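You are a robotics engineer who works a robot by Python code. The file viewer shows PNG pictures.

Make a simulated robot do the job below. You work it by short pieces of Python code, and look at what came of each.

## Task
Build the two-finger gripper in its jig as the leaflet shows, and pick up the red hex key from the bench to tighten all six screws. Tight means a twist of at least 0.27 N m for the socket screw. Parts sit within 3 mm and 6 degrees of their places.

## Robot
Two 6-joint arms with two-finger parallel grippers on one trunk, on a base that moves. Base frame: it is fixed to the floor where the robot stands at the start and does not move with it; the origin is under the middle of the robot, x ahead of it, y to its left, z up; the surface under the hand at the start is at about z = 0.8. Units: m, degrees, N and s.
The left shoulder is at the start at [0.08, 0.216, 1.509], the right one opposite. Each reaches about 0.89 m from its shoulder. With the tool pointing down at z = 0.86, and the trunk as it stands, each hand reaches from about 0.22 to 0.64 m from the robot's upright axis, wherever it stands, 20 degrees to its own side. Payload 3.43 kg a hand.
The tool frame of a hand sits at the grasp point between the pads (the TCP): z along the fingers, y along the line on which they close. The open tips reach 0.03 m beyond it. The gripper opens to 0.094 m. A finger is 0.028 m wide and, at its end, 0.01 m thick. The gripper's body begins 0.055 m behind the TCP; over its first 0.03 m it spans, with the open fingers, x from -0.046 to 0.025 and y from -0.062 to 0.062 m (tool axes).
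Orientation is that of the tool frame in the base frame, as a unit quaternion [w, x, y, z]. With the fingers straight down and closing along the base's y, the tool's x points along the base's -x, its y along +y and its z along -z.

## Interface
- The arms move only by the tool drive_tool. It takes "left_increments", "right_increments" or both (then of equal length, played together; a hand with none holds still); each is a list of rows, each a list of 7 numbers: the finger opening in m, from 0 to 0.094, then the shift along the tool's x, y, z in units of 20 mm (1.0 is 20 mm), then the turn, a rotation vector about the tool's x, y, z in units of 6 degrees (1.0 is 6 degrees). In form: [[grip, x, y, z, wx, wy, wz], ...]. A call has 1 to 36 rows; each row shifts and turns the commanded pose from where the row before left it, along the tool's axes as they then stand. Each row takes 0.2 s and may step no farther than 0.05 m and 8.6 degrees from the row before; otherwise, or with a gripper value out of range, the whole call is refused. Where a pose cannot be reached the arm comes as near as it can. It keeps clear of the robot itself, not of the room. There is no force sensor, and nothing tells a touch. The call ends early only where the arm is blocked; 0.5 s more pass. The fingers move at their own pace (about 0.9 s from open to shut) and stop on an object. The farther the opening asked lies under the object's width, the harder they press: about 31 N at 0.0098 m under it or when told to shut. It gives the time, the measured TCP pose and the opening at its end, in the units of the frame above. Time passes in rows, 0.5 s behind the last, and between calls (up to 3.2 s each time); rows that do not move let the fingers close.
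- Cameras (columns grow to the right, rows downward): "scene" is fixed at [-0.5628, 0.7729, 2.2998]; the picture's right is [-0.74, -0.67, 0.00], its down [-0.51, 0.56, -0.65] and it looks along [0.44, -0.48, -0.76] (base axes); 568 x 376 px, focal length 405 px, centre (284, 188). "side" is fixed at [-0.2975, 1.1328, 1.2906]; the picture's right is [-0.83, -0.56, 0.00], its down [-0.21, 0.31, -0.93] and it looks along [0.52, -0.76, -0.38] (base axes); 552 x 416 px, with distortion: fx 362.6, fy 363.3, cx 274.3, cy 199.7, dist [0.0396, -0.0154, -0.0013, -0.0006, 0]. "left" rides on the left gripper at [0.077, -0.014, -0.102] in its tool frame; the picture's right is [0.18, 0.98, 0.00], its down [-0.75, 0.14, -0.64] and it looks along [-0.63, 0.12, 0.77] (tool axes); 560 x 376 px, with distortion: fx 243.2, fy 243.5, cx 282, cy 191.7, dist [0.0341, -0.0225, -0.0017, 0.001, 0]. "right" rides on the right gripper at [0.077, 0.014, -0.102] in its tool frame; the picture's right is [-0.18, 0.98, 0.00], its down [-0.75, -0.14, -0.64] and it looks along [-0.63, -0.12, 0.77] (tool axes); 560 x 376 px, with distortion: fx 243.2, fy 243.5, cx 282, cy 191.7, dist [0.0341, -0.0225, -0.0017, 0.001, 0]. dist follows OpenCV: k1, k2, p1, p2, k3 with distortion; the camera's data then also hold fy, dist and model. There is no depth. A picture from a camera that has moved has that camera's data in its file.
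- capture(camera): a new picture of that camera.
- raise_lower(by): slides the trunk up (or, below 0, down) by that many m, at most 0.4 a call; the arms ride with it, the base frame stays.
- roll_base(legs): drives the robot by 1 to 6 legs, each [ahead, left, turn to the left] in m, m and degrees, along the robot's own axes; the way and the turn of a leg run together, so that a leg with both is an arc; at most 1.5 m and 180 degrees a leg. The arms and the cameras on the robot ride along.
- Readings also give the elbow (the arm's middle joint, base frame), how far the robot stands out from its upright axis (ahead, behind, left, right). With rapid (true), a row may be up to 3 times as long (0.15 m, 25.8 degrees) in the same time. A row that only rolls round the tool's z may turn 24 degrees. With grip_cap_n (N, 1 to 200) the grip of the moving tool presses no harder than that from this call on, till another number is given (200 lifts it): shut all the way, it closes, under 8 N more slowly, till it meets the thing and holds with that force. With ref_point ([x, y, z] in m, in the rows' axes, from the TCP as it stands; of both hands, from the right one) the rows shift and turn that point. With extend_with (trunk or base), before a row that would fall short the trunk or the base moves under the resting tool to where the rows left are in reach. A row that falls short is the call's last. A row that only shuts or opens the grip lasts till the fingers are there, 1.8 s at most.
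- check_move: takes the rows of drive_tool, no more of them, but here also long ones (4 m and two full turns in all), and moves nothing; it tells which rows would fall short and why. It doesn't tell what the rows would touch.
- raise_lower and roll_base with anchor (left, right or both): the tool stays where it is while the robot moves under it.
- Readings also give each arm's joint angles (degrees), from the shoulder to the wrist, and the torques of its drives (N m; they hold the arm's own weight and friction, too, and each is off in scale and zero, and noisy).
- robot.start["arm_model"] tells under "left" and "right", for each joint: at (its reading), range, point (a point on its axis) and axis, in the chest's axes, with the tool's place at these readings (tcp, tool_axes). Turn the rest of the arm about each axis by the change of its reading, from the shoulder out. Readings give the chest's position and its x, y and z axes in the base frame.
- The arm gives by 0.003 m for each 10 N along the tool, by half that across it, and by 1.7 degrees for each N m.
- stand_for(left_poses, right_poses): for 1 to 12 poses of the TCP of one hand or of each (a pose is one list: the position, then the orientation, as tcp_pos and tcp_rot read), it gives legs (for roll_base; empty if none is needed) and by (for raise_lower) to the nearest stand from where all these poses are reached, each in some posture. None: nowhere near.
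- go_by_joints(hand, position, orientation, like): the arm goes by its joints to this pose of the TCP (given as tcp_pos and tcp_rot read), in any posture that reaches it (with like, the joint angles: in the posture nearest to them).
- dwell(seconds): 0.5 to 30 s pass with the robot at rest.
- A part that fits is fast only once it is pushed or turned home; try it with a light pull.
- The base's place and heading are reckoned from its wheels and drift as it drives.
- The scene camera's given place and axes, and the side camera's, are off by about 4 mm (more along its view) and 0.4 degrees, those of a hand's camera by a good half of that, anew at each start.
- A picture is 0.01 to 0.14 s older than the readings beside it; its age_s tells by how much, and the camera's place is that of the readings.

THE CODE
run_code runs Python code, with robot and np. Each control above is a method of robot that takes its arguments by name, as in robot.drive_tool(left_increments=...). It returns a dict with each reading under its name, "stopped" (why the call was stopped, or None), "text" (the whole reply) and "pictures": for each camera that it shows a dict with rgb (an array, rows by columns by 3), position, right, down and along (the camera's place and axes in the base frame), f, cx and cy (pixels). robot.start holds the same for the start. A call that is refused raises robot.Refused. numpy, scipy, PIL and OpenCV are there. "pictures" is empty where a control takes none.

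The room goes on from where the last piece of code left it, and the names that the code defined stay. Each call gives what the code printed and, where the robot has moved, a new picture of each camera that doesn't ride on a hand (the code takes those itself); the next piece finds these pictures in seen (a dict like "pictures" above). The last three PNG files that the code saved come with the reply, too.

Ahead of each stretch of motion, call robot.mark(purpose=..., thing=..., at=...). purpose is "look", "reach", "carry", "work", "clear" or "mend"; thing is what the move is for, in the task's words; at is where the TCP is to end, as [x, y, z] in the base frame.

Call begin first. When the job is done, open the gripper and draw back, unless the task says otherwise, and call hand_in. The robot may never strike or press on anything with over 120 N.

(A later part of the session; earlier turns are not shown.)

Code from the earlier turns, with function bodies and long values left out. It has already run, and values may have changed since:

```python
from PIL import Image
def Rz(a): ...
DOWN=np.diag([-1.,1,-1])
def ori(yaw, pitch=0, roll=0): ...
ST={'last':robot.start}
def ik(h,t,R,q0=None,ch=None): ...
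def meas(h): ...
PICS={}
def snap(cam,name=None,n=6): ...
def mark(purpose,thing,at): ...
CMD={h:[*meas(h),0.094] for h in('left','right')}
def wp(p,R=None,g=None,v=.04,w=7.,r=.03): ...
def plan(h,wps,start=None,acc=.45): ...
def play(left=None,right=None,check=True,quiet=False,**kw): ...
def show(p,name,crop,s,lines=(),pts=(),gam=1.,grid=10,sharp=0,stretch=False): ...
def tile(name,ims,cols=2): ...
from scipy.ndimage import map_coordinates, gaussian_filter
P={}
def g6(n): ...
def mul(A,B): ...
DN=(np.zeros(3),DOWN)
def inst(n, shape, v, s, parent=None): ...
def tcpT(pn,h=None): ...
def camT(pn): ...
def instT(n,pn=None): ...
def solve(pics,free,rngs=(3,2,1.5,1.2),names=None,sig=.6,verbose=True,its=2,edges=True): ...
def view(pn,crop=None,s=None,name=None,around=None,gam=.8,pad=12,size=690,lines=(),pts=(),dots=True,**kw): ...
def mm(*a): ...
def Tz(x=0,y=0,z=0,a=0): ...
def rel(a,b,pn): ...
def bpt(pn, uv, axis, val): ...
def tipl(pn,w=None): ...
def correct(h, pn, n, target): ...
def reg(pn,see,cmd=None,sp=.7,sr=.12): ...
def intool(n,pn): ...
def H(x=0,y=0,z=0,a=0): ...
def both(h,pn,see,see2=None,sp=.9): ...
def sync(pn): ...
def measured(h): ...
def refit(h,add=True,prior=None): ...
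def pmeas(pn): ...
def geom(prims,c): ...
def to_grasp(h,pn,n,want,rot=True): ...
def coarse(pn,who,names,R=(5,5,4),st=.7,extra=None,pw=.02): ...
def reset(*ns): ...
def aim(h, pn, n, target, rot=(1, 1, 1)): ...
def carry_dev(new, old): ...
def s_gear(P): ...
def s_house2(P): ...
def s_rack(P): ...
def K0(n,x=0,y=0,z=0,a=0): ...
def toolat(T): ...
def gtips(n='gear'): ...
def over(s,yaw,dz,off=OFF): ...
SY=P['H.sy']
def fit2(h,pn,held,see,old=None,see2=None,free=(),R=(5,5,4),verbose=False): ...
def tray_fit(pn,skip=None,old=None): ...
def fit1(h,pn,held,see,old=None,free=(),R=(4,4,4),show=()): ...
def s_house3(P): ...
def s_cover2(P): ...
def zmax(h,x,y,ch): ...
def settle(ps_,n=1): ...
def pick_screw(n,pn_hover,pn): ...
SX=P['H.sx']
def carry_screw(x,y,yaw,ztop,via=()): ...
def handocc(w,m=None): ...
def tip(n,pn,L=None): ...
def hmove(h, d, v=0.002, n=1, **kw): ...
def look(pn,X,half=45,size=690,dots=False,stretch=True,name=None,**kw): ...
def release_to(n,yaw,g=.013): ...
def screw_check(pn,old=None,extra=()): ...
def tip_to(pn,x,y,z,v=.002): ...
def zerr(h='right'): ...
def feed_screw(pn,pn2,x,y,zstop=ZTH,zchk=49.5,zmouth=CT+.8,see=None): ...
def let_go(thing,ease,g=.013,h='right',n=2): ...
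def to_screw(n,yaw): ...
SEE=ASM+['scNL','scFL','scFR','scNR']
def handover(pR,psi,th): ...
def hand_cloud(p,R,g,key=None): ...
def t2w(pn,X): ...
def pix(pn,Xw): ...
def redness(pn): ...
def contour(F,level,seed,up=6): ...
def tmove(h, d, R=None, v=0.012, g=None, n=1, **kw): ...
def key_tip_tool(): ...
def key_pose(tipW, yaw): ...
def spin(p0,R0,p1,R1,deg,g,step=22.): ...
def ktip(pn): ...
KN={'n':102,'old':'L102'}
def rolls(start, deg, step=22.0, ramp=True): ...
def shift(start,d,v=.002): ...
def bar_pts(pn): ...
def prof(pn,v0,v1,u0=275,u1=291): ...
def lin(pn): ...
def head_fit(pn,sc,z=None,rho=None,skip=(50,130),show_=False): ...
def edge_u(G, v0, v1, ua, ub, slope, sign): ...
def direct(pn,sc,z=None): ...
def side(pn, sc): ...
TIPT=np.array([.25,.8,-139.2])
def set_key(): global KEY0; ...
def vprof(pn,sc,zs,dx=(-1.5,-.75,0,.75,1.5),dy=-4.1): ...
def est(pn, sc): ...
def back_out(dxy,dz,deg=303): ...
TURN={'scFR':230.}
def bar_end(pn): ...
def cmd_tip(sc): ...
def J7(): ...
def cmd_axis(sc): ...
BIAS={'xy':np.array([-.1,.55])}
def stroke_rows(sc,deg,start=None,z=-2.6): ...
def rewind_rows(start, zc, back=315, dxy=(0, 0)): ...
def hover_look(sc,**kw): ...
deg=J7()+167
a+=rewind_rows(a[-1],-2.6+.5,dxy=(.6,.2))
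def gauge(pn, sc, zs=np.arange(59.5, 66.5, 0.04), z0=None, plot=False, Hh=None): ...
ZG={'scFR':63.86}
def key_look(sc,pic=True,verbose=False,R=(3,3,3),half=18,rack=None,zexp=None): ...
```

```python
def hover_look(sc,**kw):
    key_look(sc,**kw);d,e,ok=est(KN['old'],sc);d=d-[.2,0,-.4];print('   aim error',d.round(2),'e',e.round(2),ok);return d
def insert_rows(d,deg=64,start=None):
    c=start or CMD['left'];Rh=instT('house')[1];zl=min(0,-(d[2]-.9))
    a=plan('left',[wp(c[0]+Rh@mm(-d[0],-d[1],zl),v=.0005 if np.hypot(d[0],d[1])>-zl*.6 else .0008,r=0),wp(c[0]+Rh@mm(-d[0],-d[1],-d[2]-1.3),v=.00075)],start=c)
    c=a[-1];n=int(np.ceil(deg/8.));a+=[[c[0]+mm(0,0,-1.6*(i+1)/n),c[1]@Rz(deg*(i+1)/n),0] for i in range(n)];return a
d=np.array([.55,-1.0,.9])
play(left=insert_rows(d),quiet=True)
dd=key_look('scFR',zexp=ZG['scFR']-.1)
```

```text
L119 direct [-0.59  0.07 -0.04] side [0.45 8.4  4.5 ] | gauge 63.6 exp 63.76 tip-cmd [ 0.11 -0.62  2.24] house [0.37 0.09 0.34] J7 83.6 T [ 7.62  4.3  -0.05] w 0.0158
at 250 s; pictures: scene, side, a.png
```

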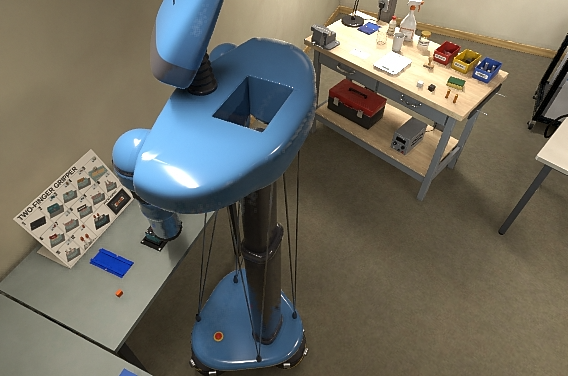

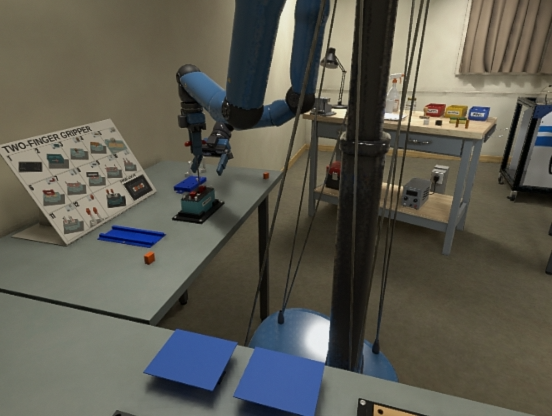

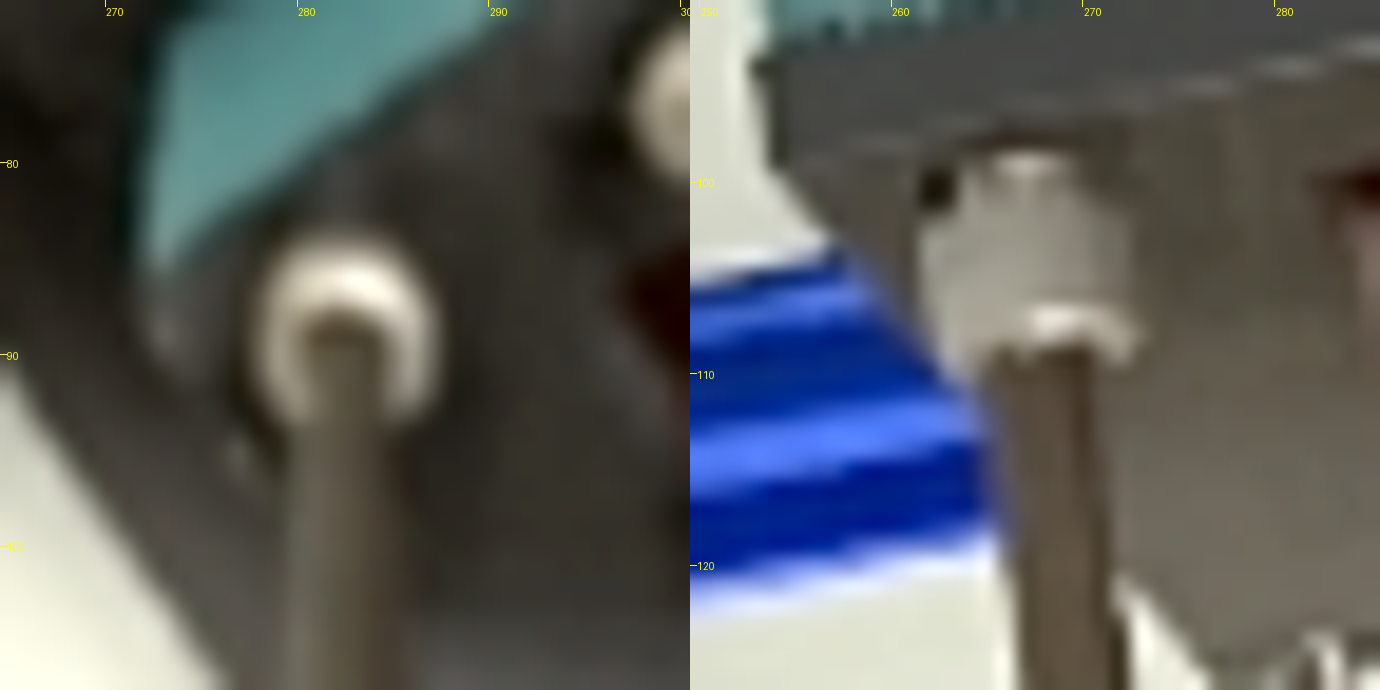

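```python
c=CMD['left'];n=9
a=[[c[0]+mm(0,0,1.6*min(1,(i+1)/2)),c[1]@Rz(8.*(i+1)),0] for i in range(n)]
play(left=a,quiet=True)
dd=key_look('scFR',zexp=ZG['scFR']-.1)
```

```text
L120 direct [-0.25  1.69  0.24] side [0.88 8.4  4.3 ] | gauge 63.54 exp 63.5 tip-cmd [-0.27 -0.21  0.87] house [0.5  0.04 0.16] J7 11.7 T [ 8.87  5.51 -0.02] w 0.0158
at 252 s; pictures: scene, side, a.png
```

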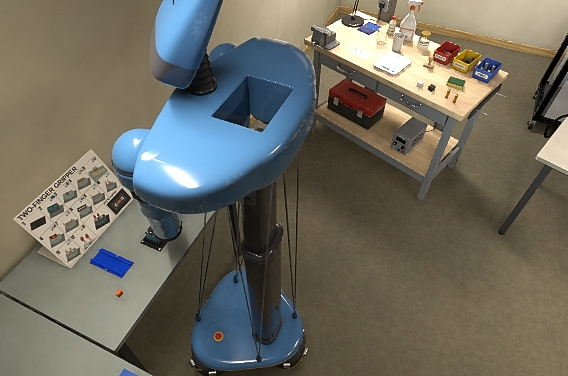

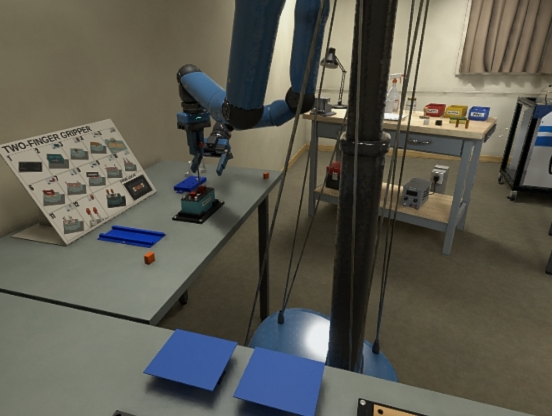

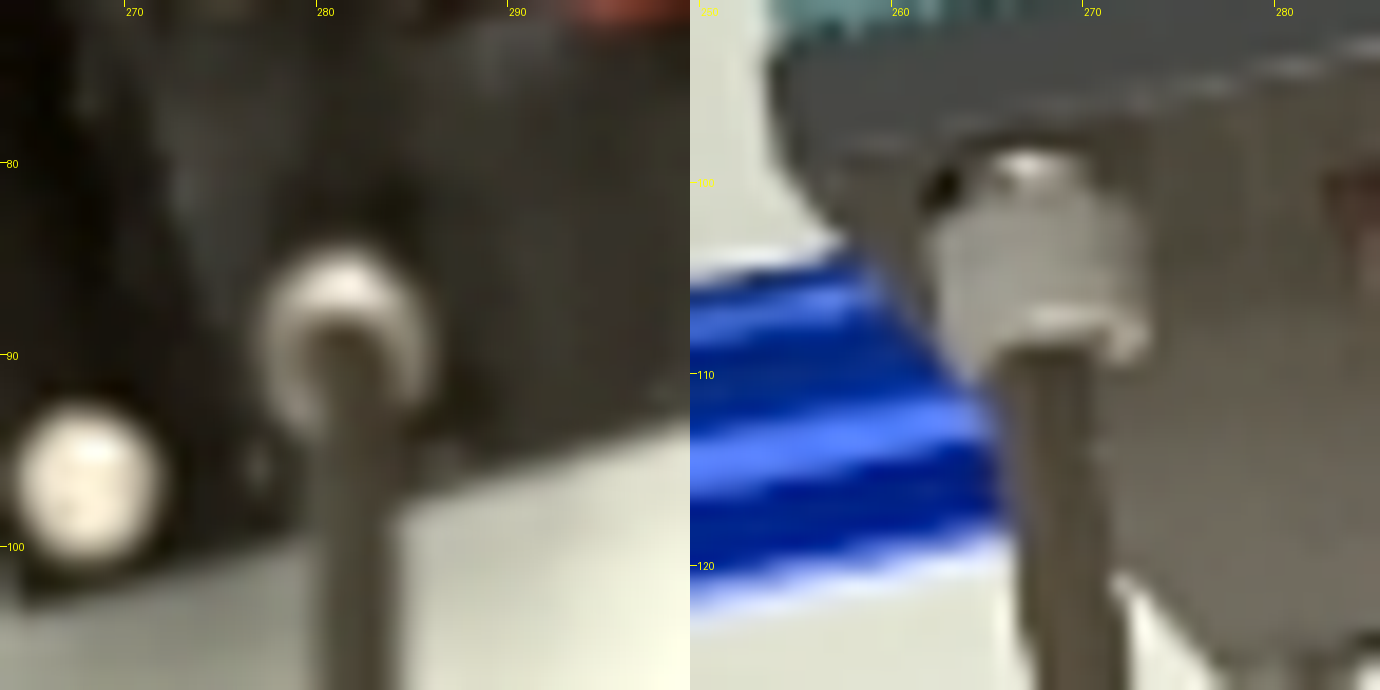

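```python
def centre(sc,d,tol=.38,maxit=3,pic=True):
    for i in range(maxit):
        if np.hypot(d[0],d[1])<tol and d[2]<2.4:break
        dz=np.clip(1.1-d[2],-20,.8)
        if abs(dz)<.3:dz=0
        hmove('left',[-d[0]*.9,-d[1]*.9,dz],v=.0005 if dz>-1.5 else .0012,n=1,quiet=True);d=hover_look(sc,pic=pic)
    return d
zc=cmd_tip('scFR')[2]
play(left=settle(rewind_rows(CMD['left'],zc-.4,back=136-J7())),quiet=True)
d=hover_look('scFR');d=centre('scFR',d)
```

```text
L121 direct [-0.11  1.29  0.17] side [0.62 8.6  4.2 ] | gauge 63.7 exp 63.54 tip-cmd [ 0.01  0.72 -1.16] house [ 0.1  -0.37  0.45] J7 136.0 T [12.23  7.04 -0.04] w 0.0158
   aim error [0.38 1.38 0.57] e [0.25 0.1 ] True
L122 direct [-0.8   0.78  0.66] side [-0.14  8.4   4.3 ] | gauge 63.78 exp 63.7 tip-cmd [-0.2   1.41 -1.12] house [-0.04 -0.34  0.47] J7 136.1 T [11.88  6.95  0.01] w 0.0158
   aim error [-0.38  0.86  1.06] e [0.25 0.17] True
L123 direct [-0.36 -0.22  0.37] side [0.39 8.5  4.3 ] | gauge 63.7 exp 63.78 tip-cmd [ 0.03  1.28 -1.49] house [-0.04 -0.33  0.47] J7 136.1 T [12.64  7.26  0.  ] w 0.0158
   aim error [ 0.15 -0.13  0.77] e [0.25 0.09] True
at 257 s; pictures: scene, side, a.png
```

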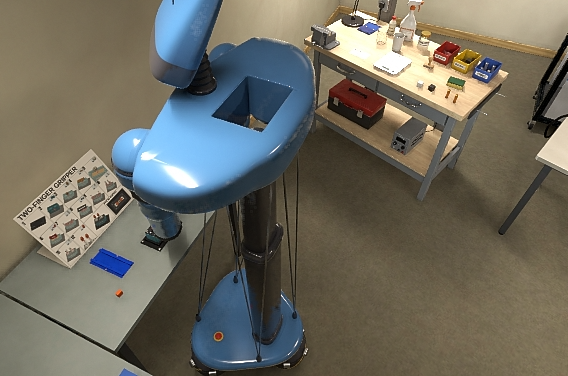

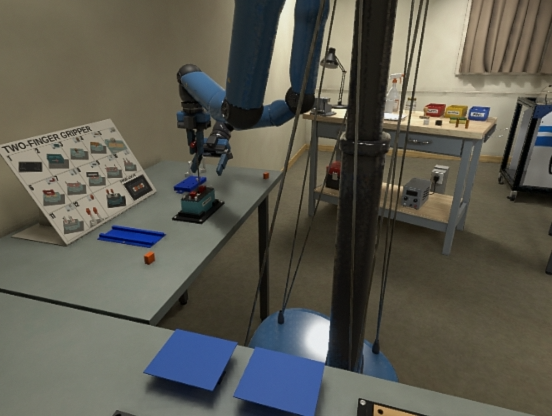

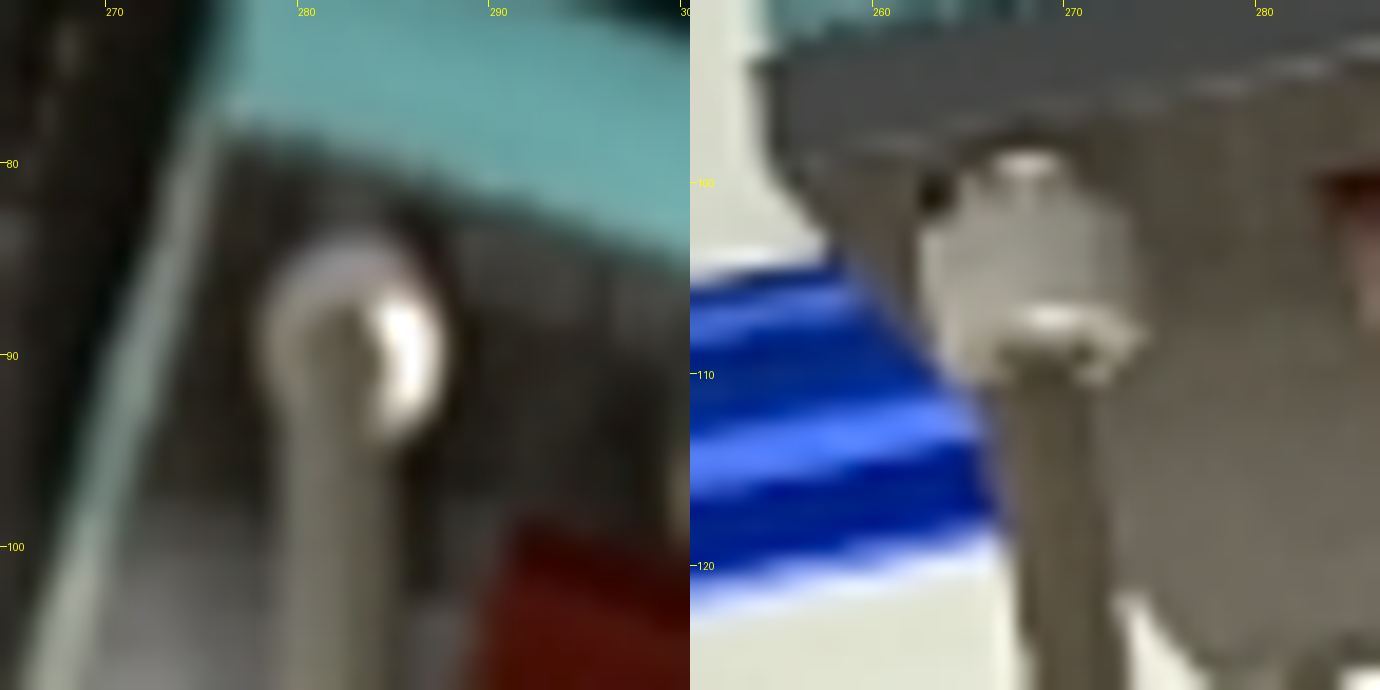

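```python
def insert_rows(sc,d,deg=72,zt=-1.5,push=1.5):
    c=CMD['left'];Rh=instT('house')[1];zc=cmd_tip(sc)[2];dz=zt-zc
    a=plan('left',[wp(c[0]+Rh@mm(-d[0],-d[1],dz*.25),v=.0006,r=0),wp(c[0]+Rh@mm(-d[0],-d[1],dz),v=.00075)],start=c)
    c=a[-1];n=int(np.ceil(deg/8.));a+=[[c[0]+mm(0,0,-push*(i+1)/n),c[1]@Rz(deg*(i+1)/n),0] for i in range(n)];return a
print(cmd_tip('scFR'))
play(left=insert_rows('scFR',d),quiet=True)
dd=key_look('scFR',zexp=ZG['scFR']-.1)
```

```text
[-0.4912 -1.0184  1.8607]
L124 direct [-1.09 -0.8   0.23] side [0.52 8.4  4.  ] | gauge 63.48 exp 63.6 tip-cmd [-0.42  0.09  3.  ] house [0.35 0.16 0.2 ] J7 64.3 T [ 8.11  4.19 -0.03] w 0.0158
at 260 s; pictures: scene, side, a.png
```

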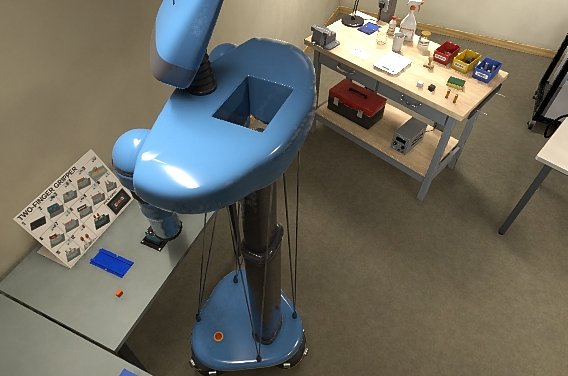

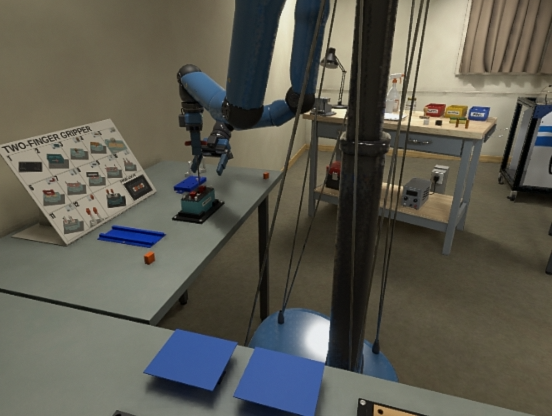

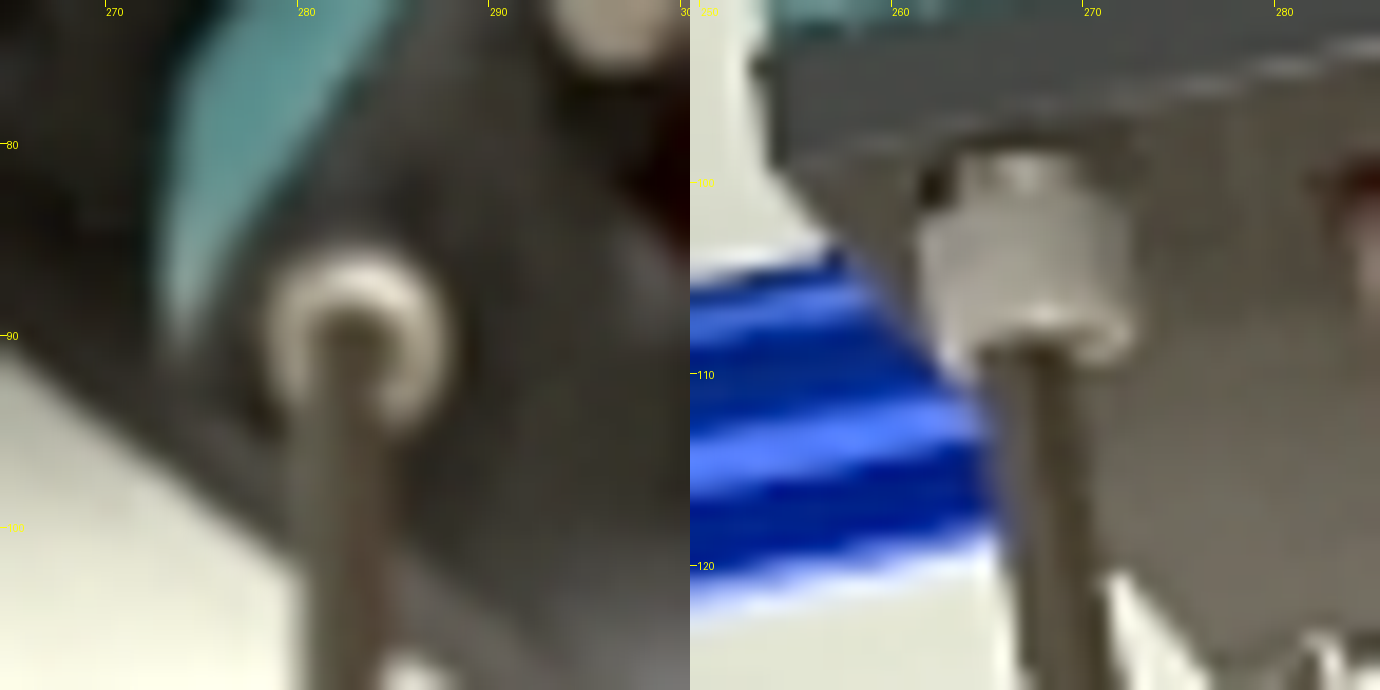

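```python
s=snap('side','S124',10)
def box_lines(h,x0,x1,y0,y1,z0,z1):
    p,R=meas(h);f=lambda X:np.array(X,float)/1e3@R.T+p
    return [f([[x0,y0,z],[x1,y0,z],[x1,y1,z],[x0,y1,z],[x0,y0,z]]) for z in(z0,z1)]+[f([[x,y,z0],[x,y,z1]]) for x in(x0,x1) for y in(y0,y1)]
pl,Rl=meas('left');pr_,Rr=meas('right')
pts=[pl+Rl@mm(77,-14,-102),pl,pr_+Rr@mm(77,14,-102),pr_]
a=show(s,None,(150,60,270,220),5.5,pts=pts,gam=.7);b=show(s,None,(150,60,270,220),5.5,gam=.7);tile('a.png',[a,b])
tile('b.png',[Image.fromarray(PICS[k]['rgb']) for k in('L124','L120','L111','L123')])
```

```text
at 260 s; pictures: a.png, b.png
```

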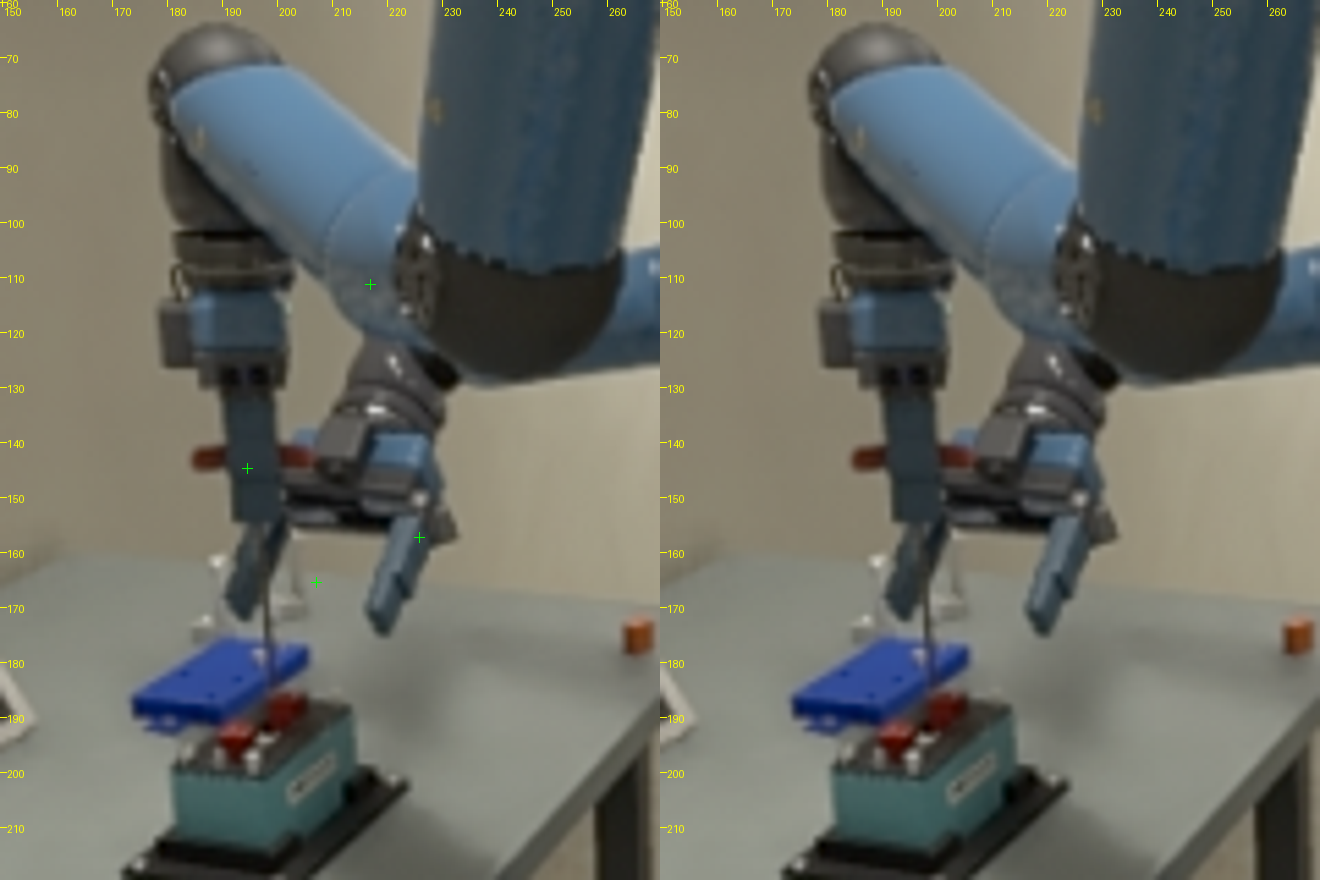

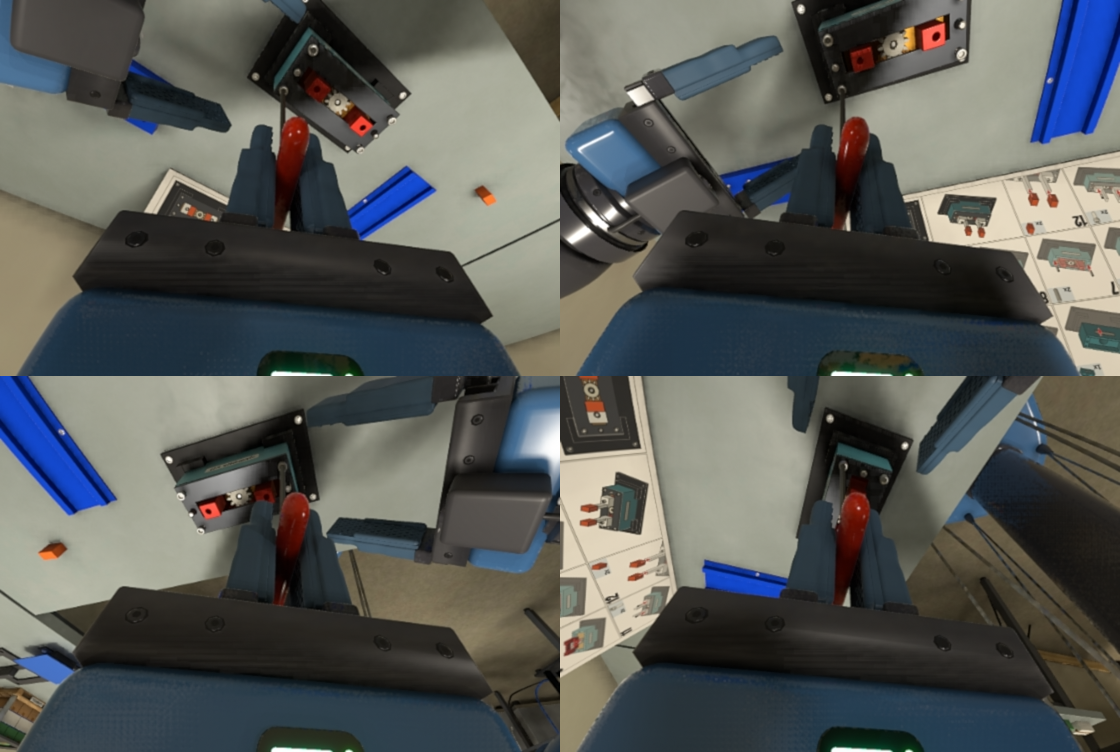

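```python
def pinch_pose(sc,yaw,zp=893.,pitch=75,back=0.):
    s=instT(sc)[0];R=ori(yaw,pitch);return mm(np.array([s[0],s[1],zp])-R@[4,0,23+back]),R
pp,Rp=pinch_pose('scFR',90)
print(ik('right',pp,Rp)[0].round(1))
for sc,y in(('scFL',110),('scFL',105),('scNL',65),('scNR',80)):
    q,e=ik('right',*pinch_pose(sc,y));print(sc,q.round(),round(e,1))
a=settle(plan('right',[wp(pp+mm(-2,-14,6),Rp,g=.04,r=.008,v=.02),wp(pp,v=.008)]))
zc=cmd_tip('scFR')[2]
b=rewind_rows(CMD['left'],zc-.6,back=169-J7())
print(len(a),len(b))
mark('work','screw',CMD['left'][0])
play(left=settle(b),right=a);refit('right')
KN['obs_same']=False
KN['n']+=1;pn='L%d'%KN['n'];ps=both('left',pn,SEE+['key'],sp=1.3)
tile('b.png',[view(q,crop=(130,0,430,240),size=700,dots=True) for q in ps])
```

```text
[  10.6    7.8    0.    50.3   72.1  -90.3 -123.2]
scFL [  -8.   31.    0.   12.   72.  -86. -138.] 3.2
scFL [  -8.   22.    0.   28.   74.  -86. -130.] 0.0
scNL [ -19.  -13.    0.   73.  100.  -44. -118.] 0.0
scNR [  13.   -6.    0.   66.   76.  -85. -119.] 0.0
8 13
left t 262.5 at [ 0.4127 -0.0515  1.0105] err mm [-0.1  0.2 -0.8] cam err [-0.  -0.1 -2.2] rot [ 0.09 -0.02  0.  ] grip 0.0158
right t 262.5 at [ 0.4115 -0.0723  0.9013] err mm [-1.3 -0.8 -1.5] cam err [-1.4  0.5 -0.9] rot [-0.21 -0.05 -0.17] grip 0.0403
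at 263 s; pictures: scene, side, b.png
```

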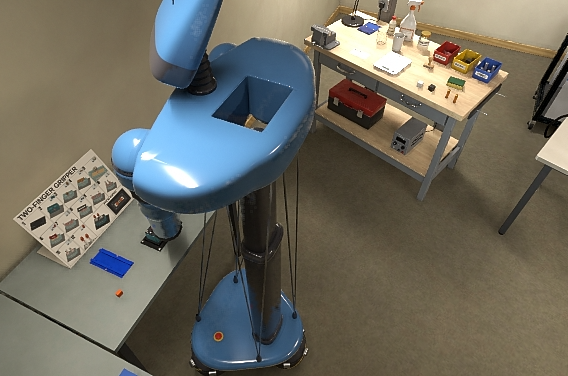

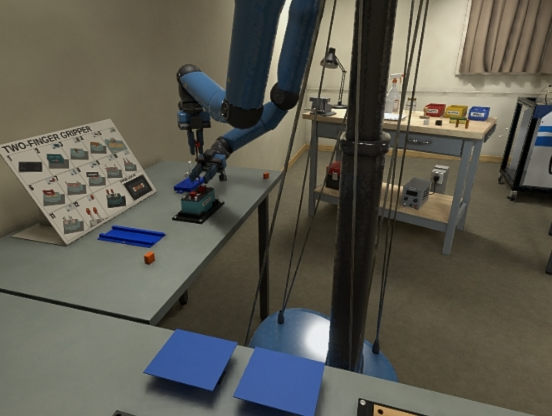

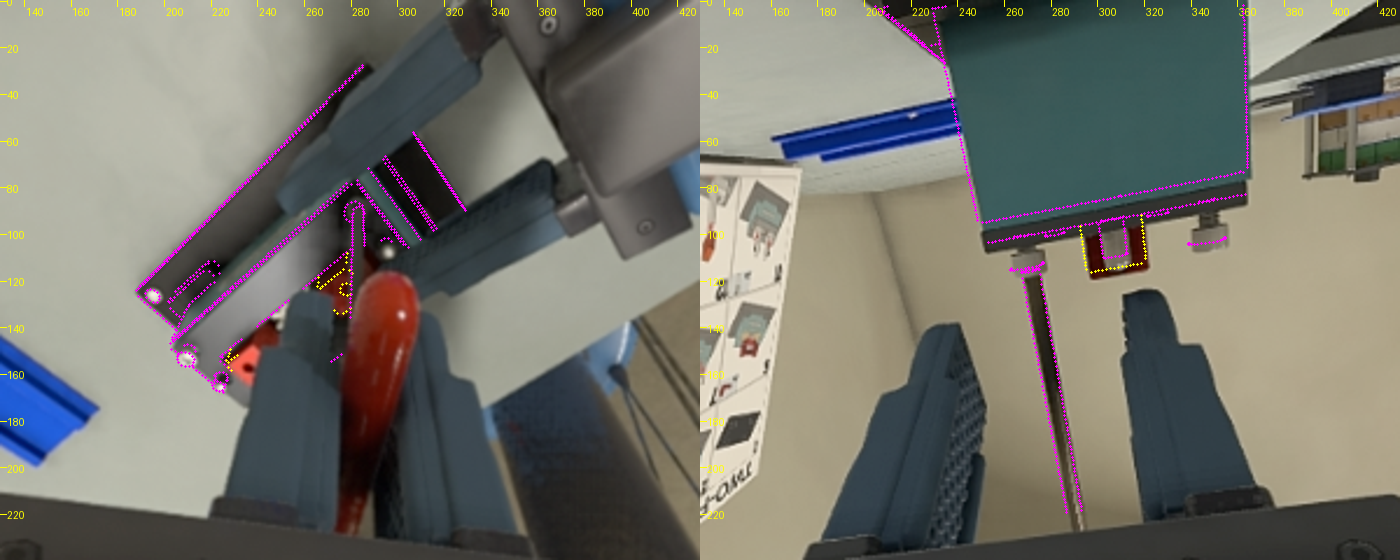

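```python
def fit_pair(pn,sc,R=(3,3,3),Ro=(3,3,3),rack=None):
    ps=[pn,pn+'o'];fix=['house','jig','cover'];set_key()
    a=coarse(pn,pn,fix+['rackL','rackR'],R=R,st=.6);b=coarse(pn+'o',pn+'o',fix+['rackL','rackR'],R=Ro,st=.5)
    solve(ps,ps+['house'],rngs=(2,),names=fix,verbose=False)
    solve(ps,ps+['house']+list(rack or[]),rngs=(2,1.5,1.2),names=[s for s in SEE if s!=sc],verbose=False);PICS[pn]['houseT']=instT('house');KN['old']=pn;KN['obs_same']=True
    return a,b
print(fit_pair(pn,'scFR'))
X=instT('scFR')[0]
tile('a.png',[look(pn,X,half=22,dots=False),look(pn+'o',X,half=22,dots=False)])
look(pn+'o',X+[-20,0,0],half=70,dots=True,size=1100,name='b.png')
print(direct(pn,'scFR')[0],cmd_tip('scFR'))
```

```text
((array([0.6, 0.6, 0. ]), 0.66), (array([ 0.5,  0. , -2. ]), 0.74))
[-0.0885 -0.5313  1.1449] [-0.8778 -2.0968  1.7565]
at 263 s; pictures: a.png, b.png
```

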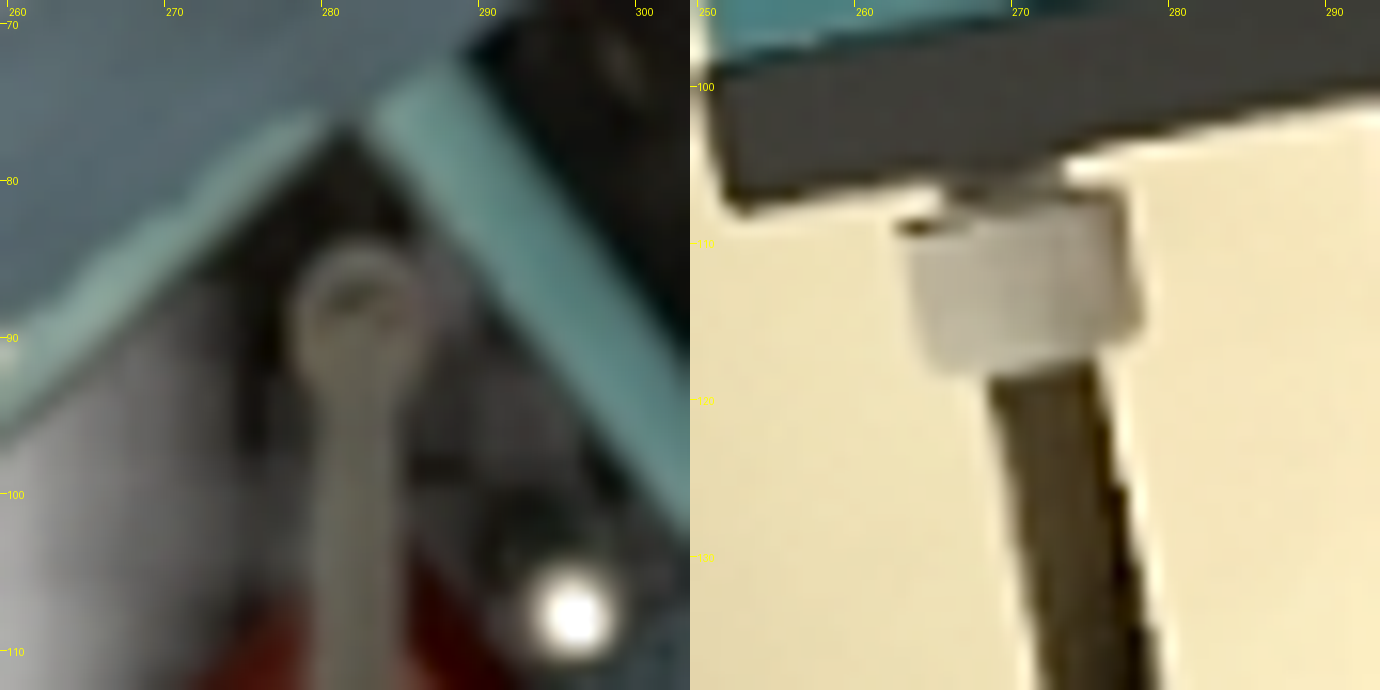

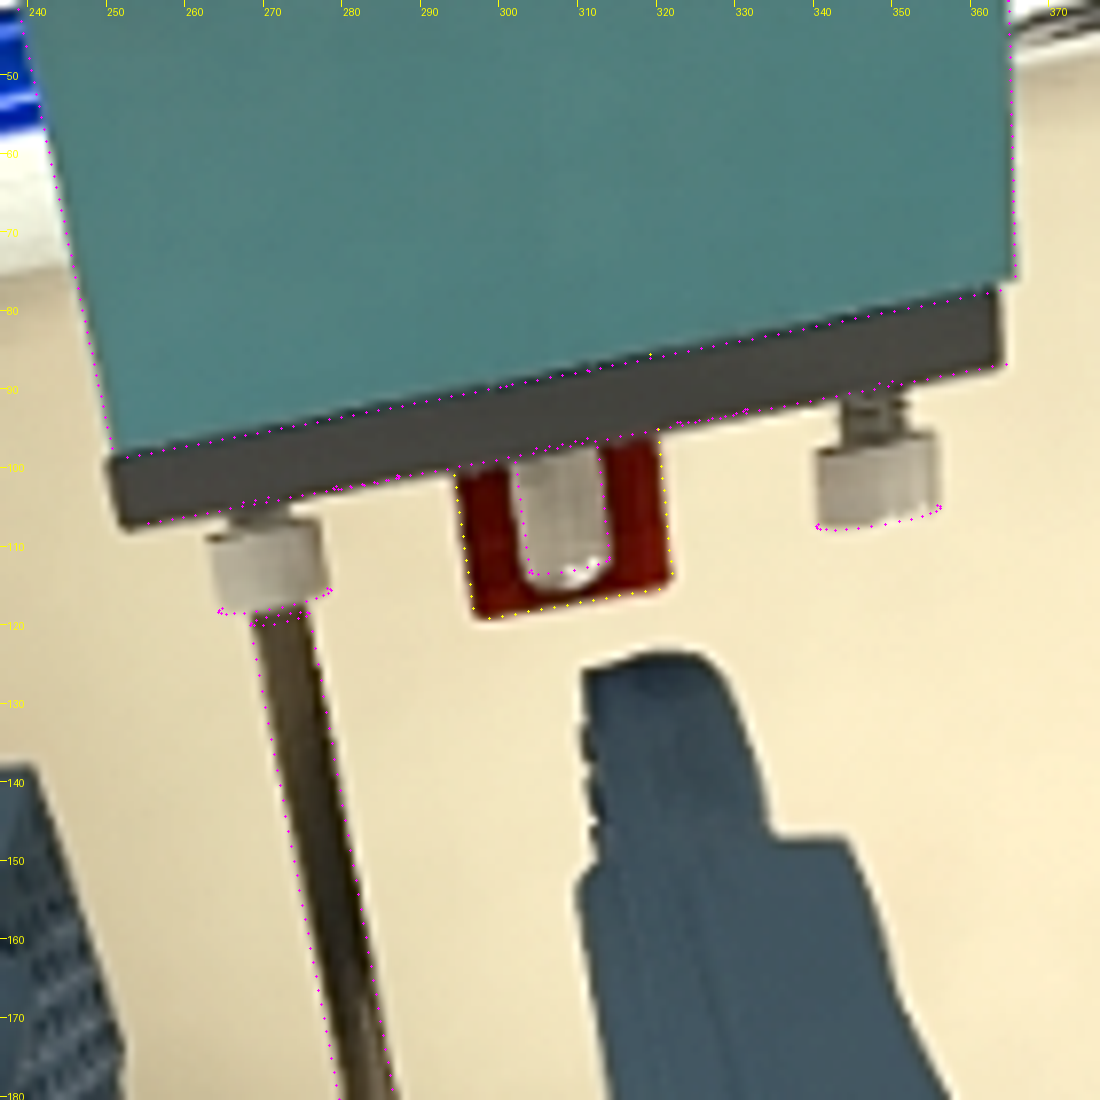

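```python
def strip(o,X0,a,b,A,B):
    # picture resampled on the plane X0+a*A+b*B (mm)
    G=PICS[o]['rgb'].astype(np.float32);aa,bb=np.meshgrid(A,B);uv=pix(o,(X0+aa[...,None]*a+bb[...,None]*b).reshape(-1,3))
    return np.stack([map_coordinates(G[...,c],uv[:,::-1].T,order=3) for c in range(3)],-1).reshape(len(B),len(A),3)
def half(f,t,lo,hi):
    # half-way crossing of a colour step lying between lo and hi
    m=(t>=lo)&(t<=hi);f=f[m];t=t[m];g=np.linalg.norm(np.gradient(f,axis=0),axis=1);i=np.argmax(g);w=g*(abs(t-t[i])<.7);return (w**2*t).sum()/(w**2).sum(),g[i]/(t[1]-t[0])
def side2(pn,sc,img=False):
    o=pn+'o';c=instT(sc)[0];v=(c-camT(o)[0])*[1,1,0];v/=np.linalg.norm(v);a=np.array([v[1],-v[0],0]);up=np.array([0,0,1.])
    A=np.arange(-8,8.01,.05);B=np.arange(-8,12.01,.05);S=strip(o,c,a,up,A,B)
    fh=S[(B>-3.4)&(B<-1.2)].mean(0);(l,gl),(r,gr)=half(fh,A,-5.6,-2.8),half(fh,A,2.8,5.6);xh=(l+r)/2
    fs=S[(B>4)&(B<10)].mean(0);x0=(t2w(pn,TIPT)-c)@a;(l2,g2),(r2,g3)=half(fs,A,x0-3.8,x0-.9),half(fs,A,x0+.9,x0+3.8);xs=(l2+r2)/2
    cz=camT(o)[0][2];D=np.linalg.norm((c-camT(o)[0])[:2]);el=(c[2]-cz)/D
    m=(abs(A-xh)<3.5)&(abs(A-xs)>2.7);ft=S[:,m].mean(1);zt,gt=half(ft,B,-1.3,1.5);zt-=abs(el)*2.9
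    fk=S[:,abs(A-xs)<1.2].mean(1);bg=S[(B>1.5)&(B<4)][:,(abs(A-xs)>3.2)&(abs(A-xs)<4.5)].mean((0,1));dist=np.linalg.norm(fk-bg,axis=1);dk=dist[(B>7)&(B<11)].mean()
    i=np.where((dist<dk*.5)&(B>zt+.2)&(B<9))[0];ztip=B[i.max()]+abs(el)*2.1 if len(i) else np.nan
    out=dict(a=a,dx=xs-xh,xh=xh,wh=r-l,ws=r2-l2,top=g6(sc)[2]+zt,gap=ztip-zt,g=np.round([gl,gr,g2,g3,gt]))
    if img:out['img']=Image.fromarray(np.clip(S[::-1],0,255).astype(np.uint8)).resize((560,700))
    return out
def shaft_u(pn):
    # sideways place of the tip in the left hand, from the shaft's two edges in the left picture
    T=mul(tcpT(pn),DN);A=np.arange(-6,6.01,.05);best=None
    for_=[]
    zs=np.arange(-122,-84,2.);S=strip(pn,T[0]+T[1]@[TIPT[0],0,0],T[1][:,1],T[1][:,2],A,zs)**.5;g=np.linalg.norm(np.gradient(S,axis=1),axis=2)
    E=np.arange(-2.5,2.5,.05);sc=[]
    for e in E:
        y=.25+(e-.25)*(7.4-zs)/146.6;L=np.mean([np.interp(y[i]-2.15,A,g[i]) for i in range(len(zs))]);R_=np.mean([np.interp(y[i]+2.15,A,g[i]) for i in range(len(zs))]);sc.append(np.sqrt(L*R_))
    return E[np.argmax(sc)],max(sc)*100
s=side2(pn,'scFR',True);print({k:np.round(v,2) for k,v in s.items() if k!='img'});s['img'].save('a.png')
for k in('L102','L103','L104','L105','L108','L109','L110','L111','L112','L113','L115','L116','L117','L118','L119','L120','L121','L122','L123','L124',pn):print(k,np.round(shaft_u(k),2),end='; ')
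print(ST['last']['left_joint torques'])
```

```text
{'a': array([ 0.99, -0.12,  0.  ]), 'dx': np.float64(-0.16), 'xh': np.float64(-0.02), 'wh': np.float64(8.02), 'ws': np.float64(4.23), 'top': np.float64(63.1), 'gap': np.float64(0.69), 'g': array([190.,  76., 337., 206., 100.])}
code173:25: RuntimeWarning: invalid value encountered in sqrt
  zs=np.arange(-122,-84,2.);S=strip(pn,T[0]+T[1]@[TIPT[0],0,0],T[1][:,1],T[1][:,2],A,zs)**.5;g=np.linalg.norm(np.gradient(S,axis=1),axis=2)
L102 [ 2.4  12.85]; L103 [ 2.4  12.49]; L104 [ 2.35 13.01]; L105 [0.6  7.97]; L108 [0.55 9.4 ]; L109 [0.55 8.48]; L110 [ 0.75 19.55]; L111 [-2.5  nan]; L112 [-0.6   7.48]; L113 [-0.7  10.04]; L115 [0.65 8.53]; L116 [0.85 9.54]; L117 [ 0.75 17.8 ]; L118 [-0.25 10.28]; L119 [-0.55  5.73]; L120 [-0.2  16.56]; L121 [-0.35  9.29]; L122 [-0.45  9.84]; L123 [-0.5   9.53]; L124 [-0.05 16.47]; L125 [ 1.9  11.45]; [-0.46, 12.6, -0.46, 7.28, 0.0, 0.03, -0.09]
at 263 s; pictures: a.png
```

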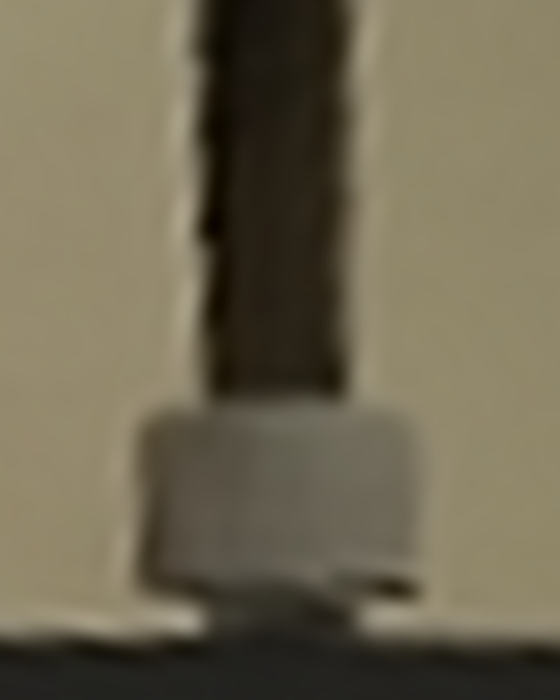

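```python
P['scFR.z']=63.1;ZG['scFR']=63.1
def key_look2(sc,pic=True,R=(3,3,3),half_=22,rack=None,top=True):
    KN['n']+=1;pn='L%d'%KN['n'];old=KN['old'];both('left',pn,SEE+['key'],sp=1.3);same=KN['obs_same']
    if same:
        for k in 'xyzabc':P[pn+'o.'+k]=P[old+'o.'+k]
    fit_pair(pn,sc,R=R,Ro=(1.5,1.5,1.5) if same else (3,3,3.5),rack=rack)
    s=side2(pn,sc);r=ST['last']
    if top and s['g'][4]>25:P[sc+'.z']=s['top']
    try:dd=direct(pn,sc)[0]
    except Exception:dd=t2w(pn,TIPT)-instT(sc)[0]
    c=PICS[pn]['cmd'];et=t2w(pn,TIPT)-(c[0]*1e3+c[1]@DOWN@TIPT);s['dd']=dd
    print(pn,'direct',dd.round(2),'side',{k:round(float(s[k]),2) for k in('dx','xh','wh','ws','top','gap')},'tip-cmd',et.round(2),'cmdtip',cmd_tip(sc).round(2),'J7',r['left_joint angles'][6],'T',np.array(r['left_joint torques'])[[1,3,6]],'w',r['left_gripper_width'],r['right_gripper_width'])
    if pic:
        X=instT(sc)[0];tile('a.png',[look(pn,X,half=half_),look(pn+'o',X,half=half_)])
    return s
c=CMD['left'];a=plan('left',[wp(c[0]+mm(.1,-.2,-1.5),v=.0006)]);c=a[-1];n=9
a+=[[c[0]+mm(0,0,-.5*(i+1)/n),c[1]@Rz(8.*(i+1)),0] for i in range(n)]
play(left=a,quiet=True);s=key_look2('scFR')
```

```text
L126 direct [-0.8  -0.21 -0.77] side {'dx': -0.02, 'xh': -0.11, 'wh': 8.01, 'ws': 4.27, 'top': 63.05, 'gap': 0.56} tip-cmd [-0.46  0.56 -0.63] cmdtip [-0.56 -0.84 -0.14] J7 97.1 T [11.23  5.8  -0.04] w 0.0158 0.0403
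at 265 s; pictures: scene, side, a.png
```

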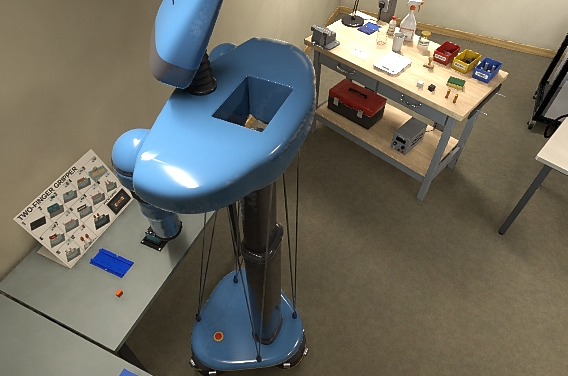

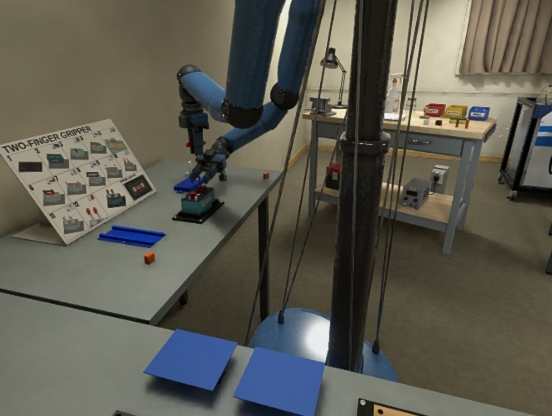

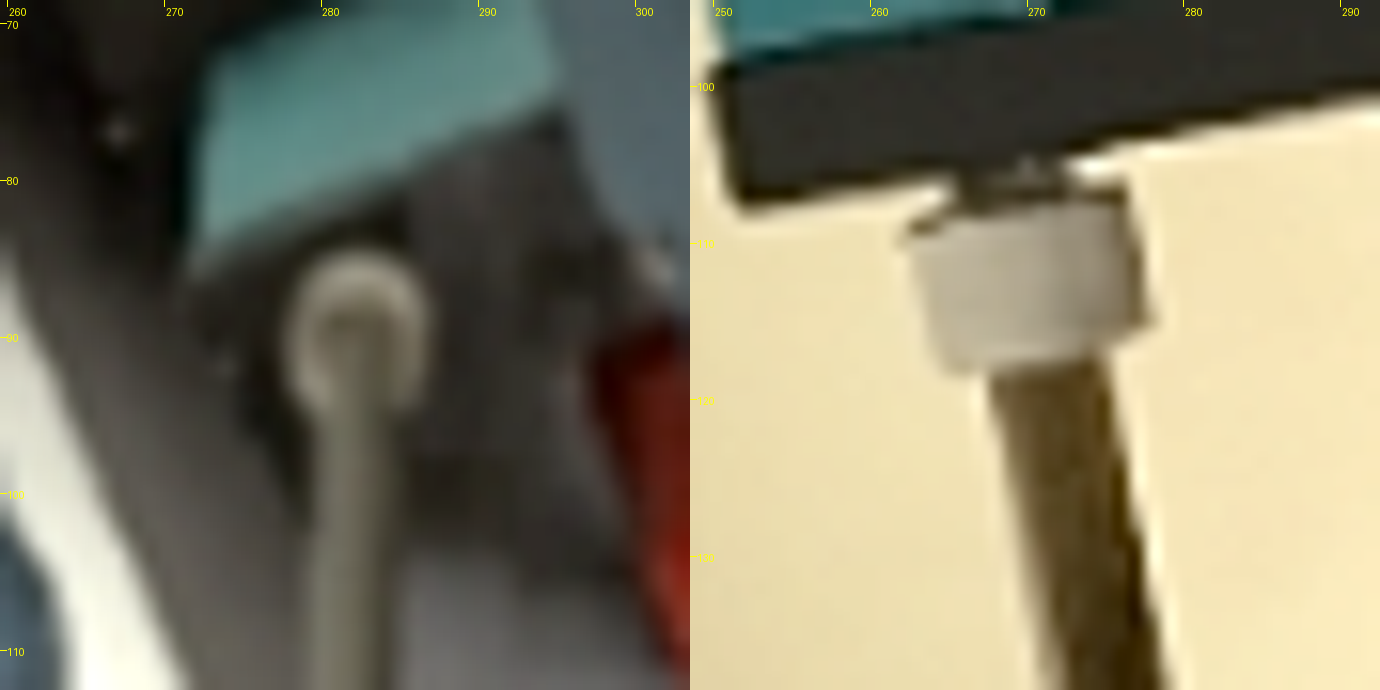

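```python
c=CMD['left'];n=6
a=[[c[0]+mm(0,0,-2.6*(i+1)/n),c[1]@Rz(8.*(i+1)),0] for i in range(n)]
play(left=a,quiet=True);s=key_look2('scFR')
```

```text
L127 direct [-0.85 -0.1  -3.07] side {'dx': 0.08, 'xh': -0.08, 'wh': 8.02, 'ws': 4.2, 'top': 63.01, 'gap': 0.54} tip-cmd [-0.91  0.47 -0.4 ] cmdtip [ 0.15 -0.76 -2.67] J7 48.9 T [11.44  5.83  0.  ] w 0.0158 0.0403
at 267 s; pictures: scene, side, a.png
```

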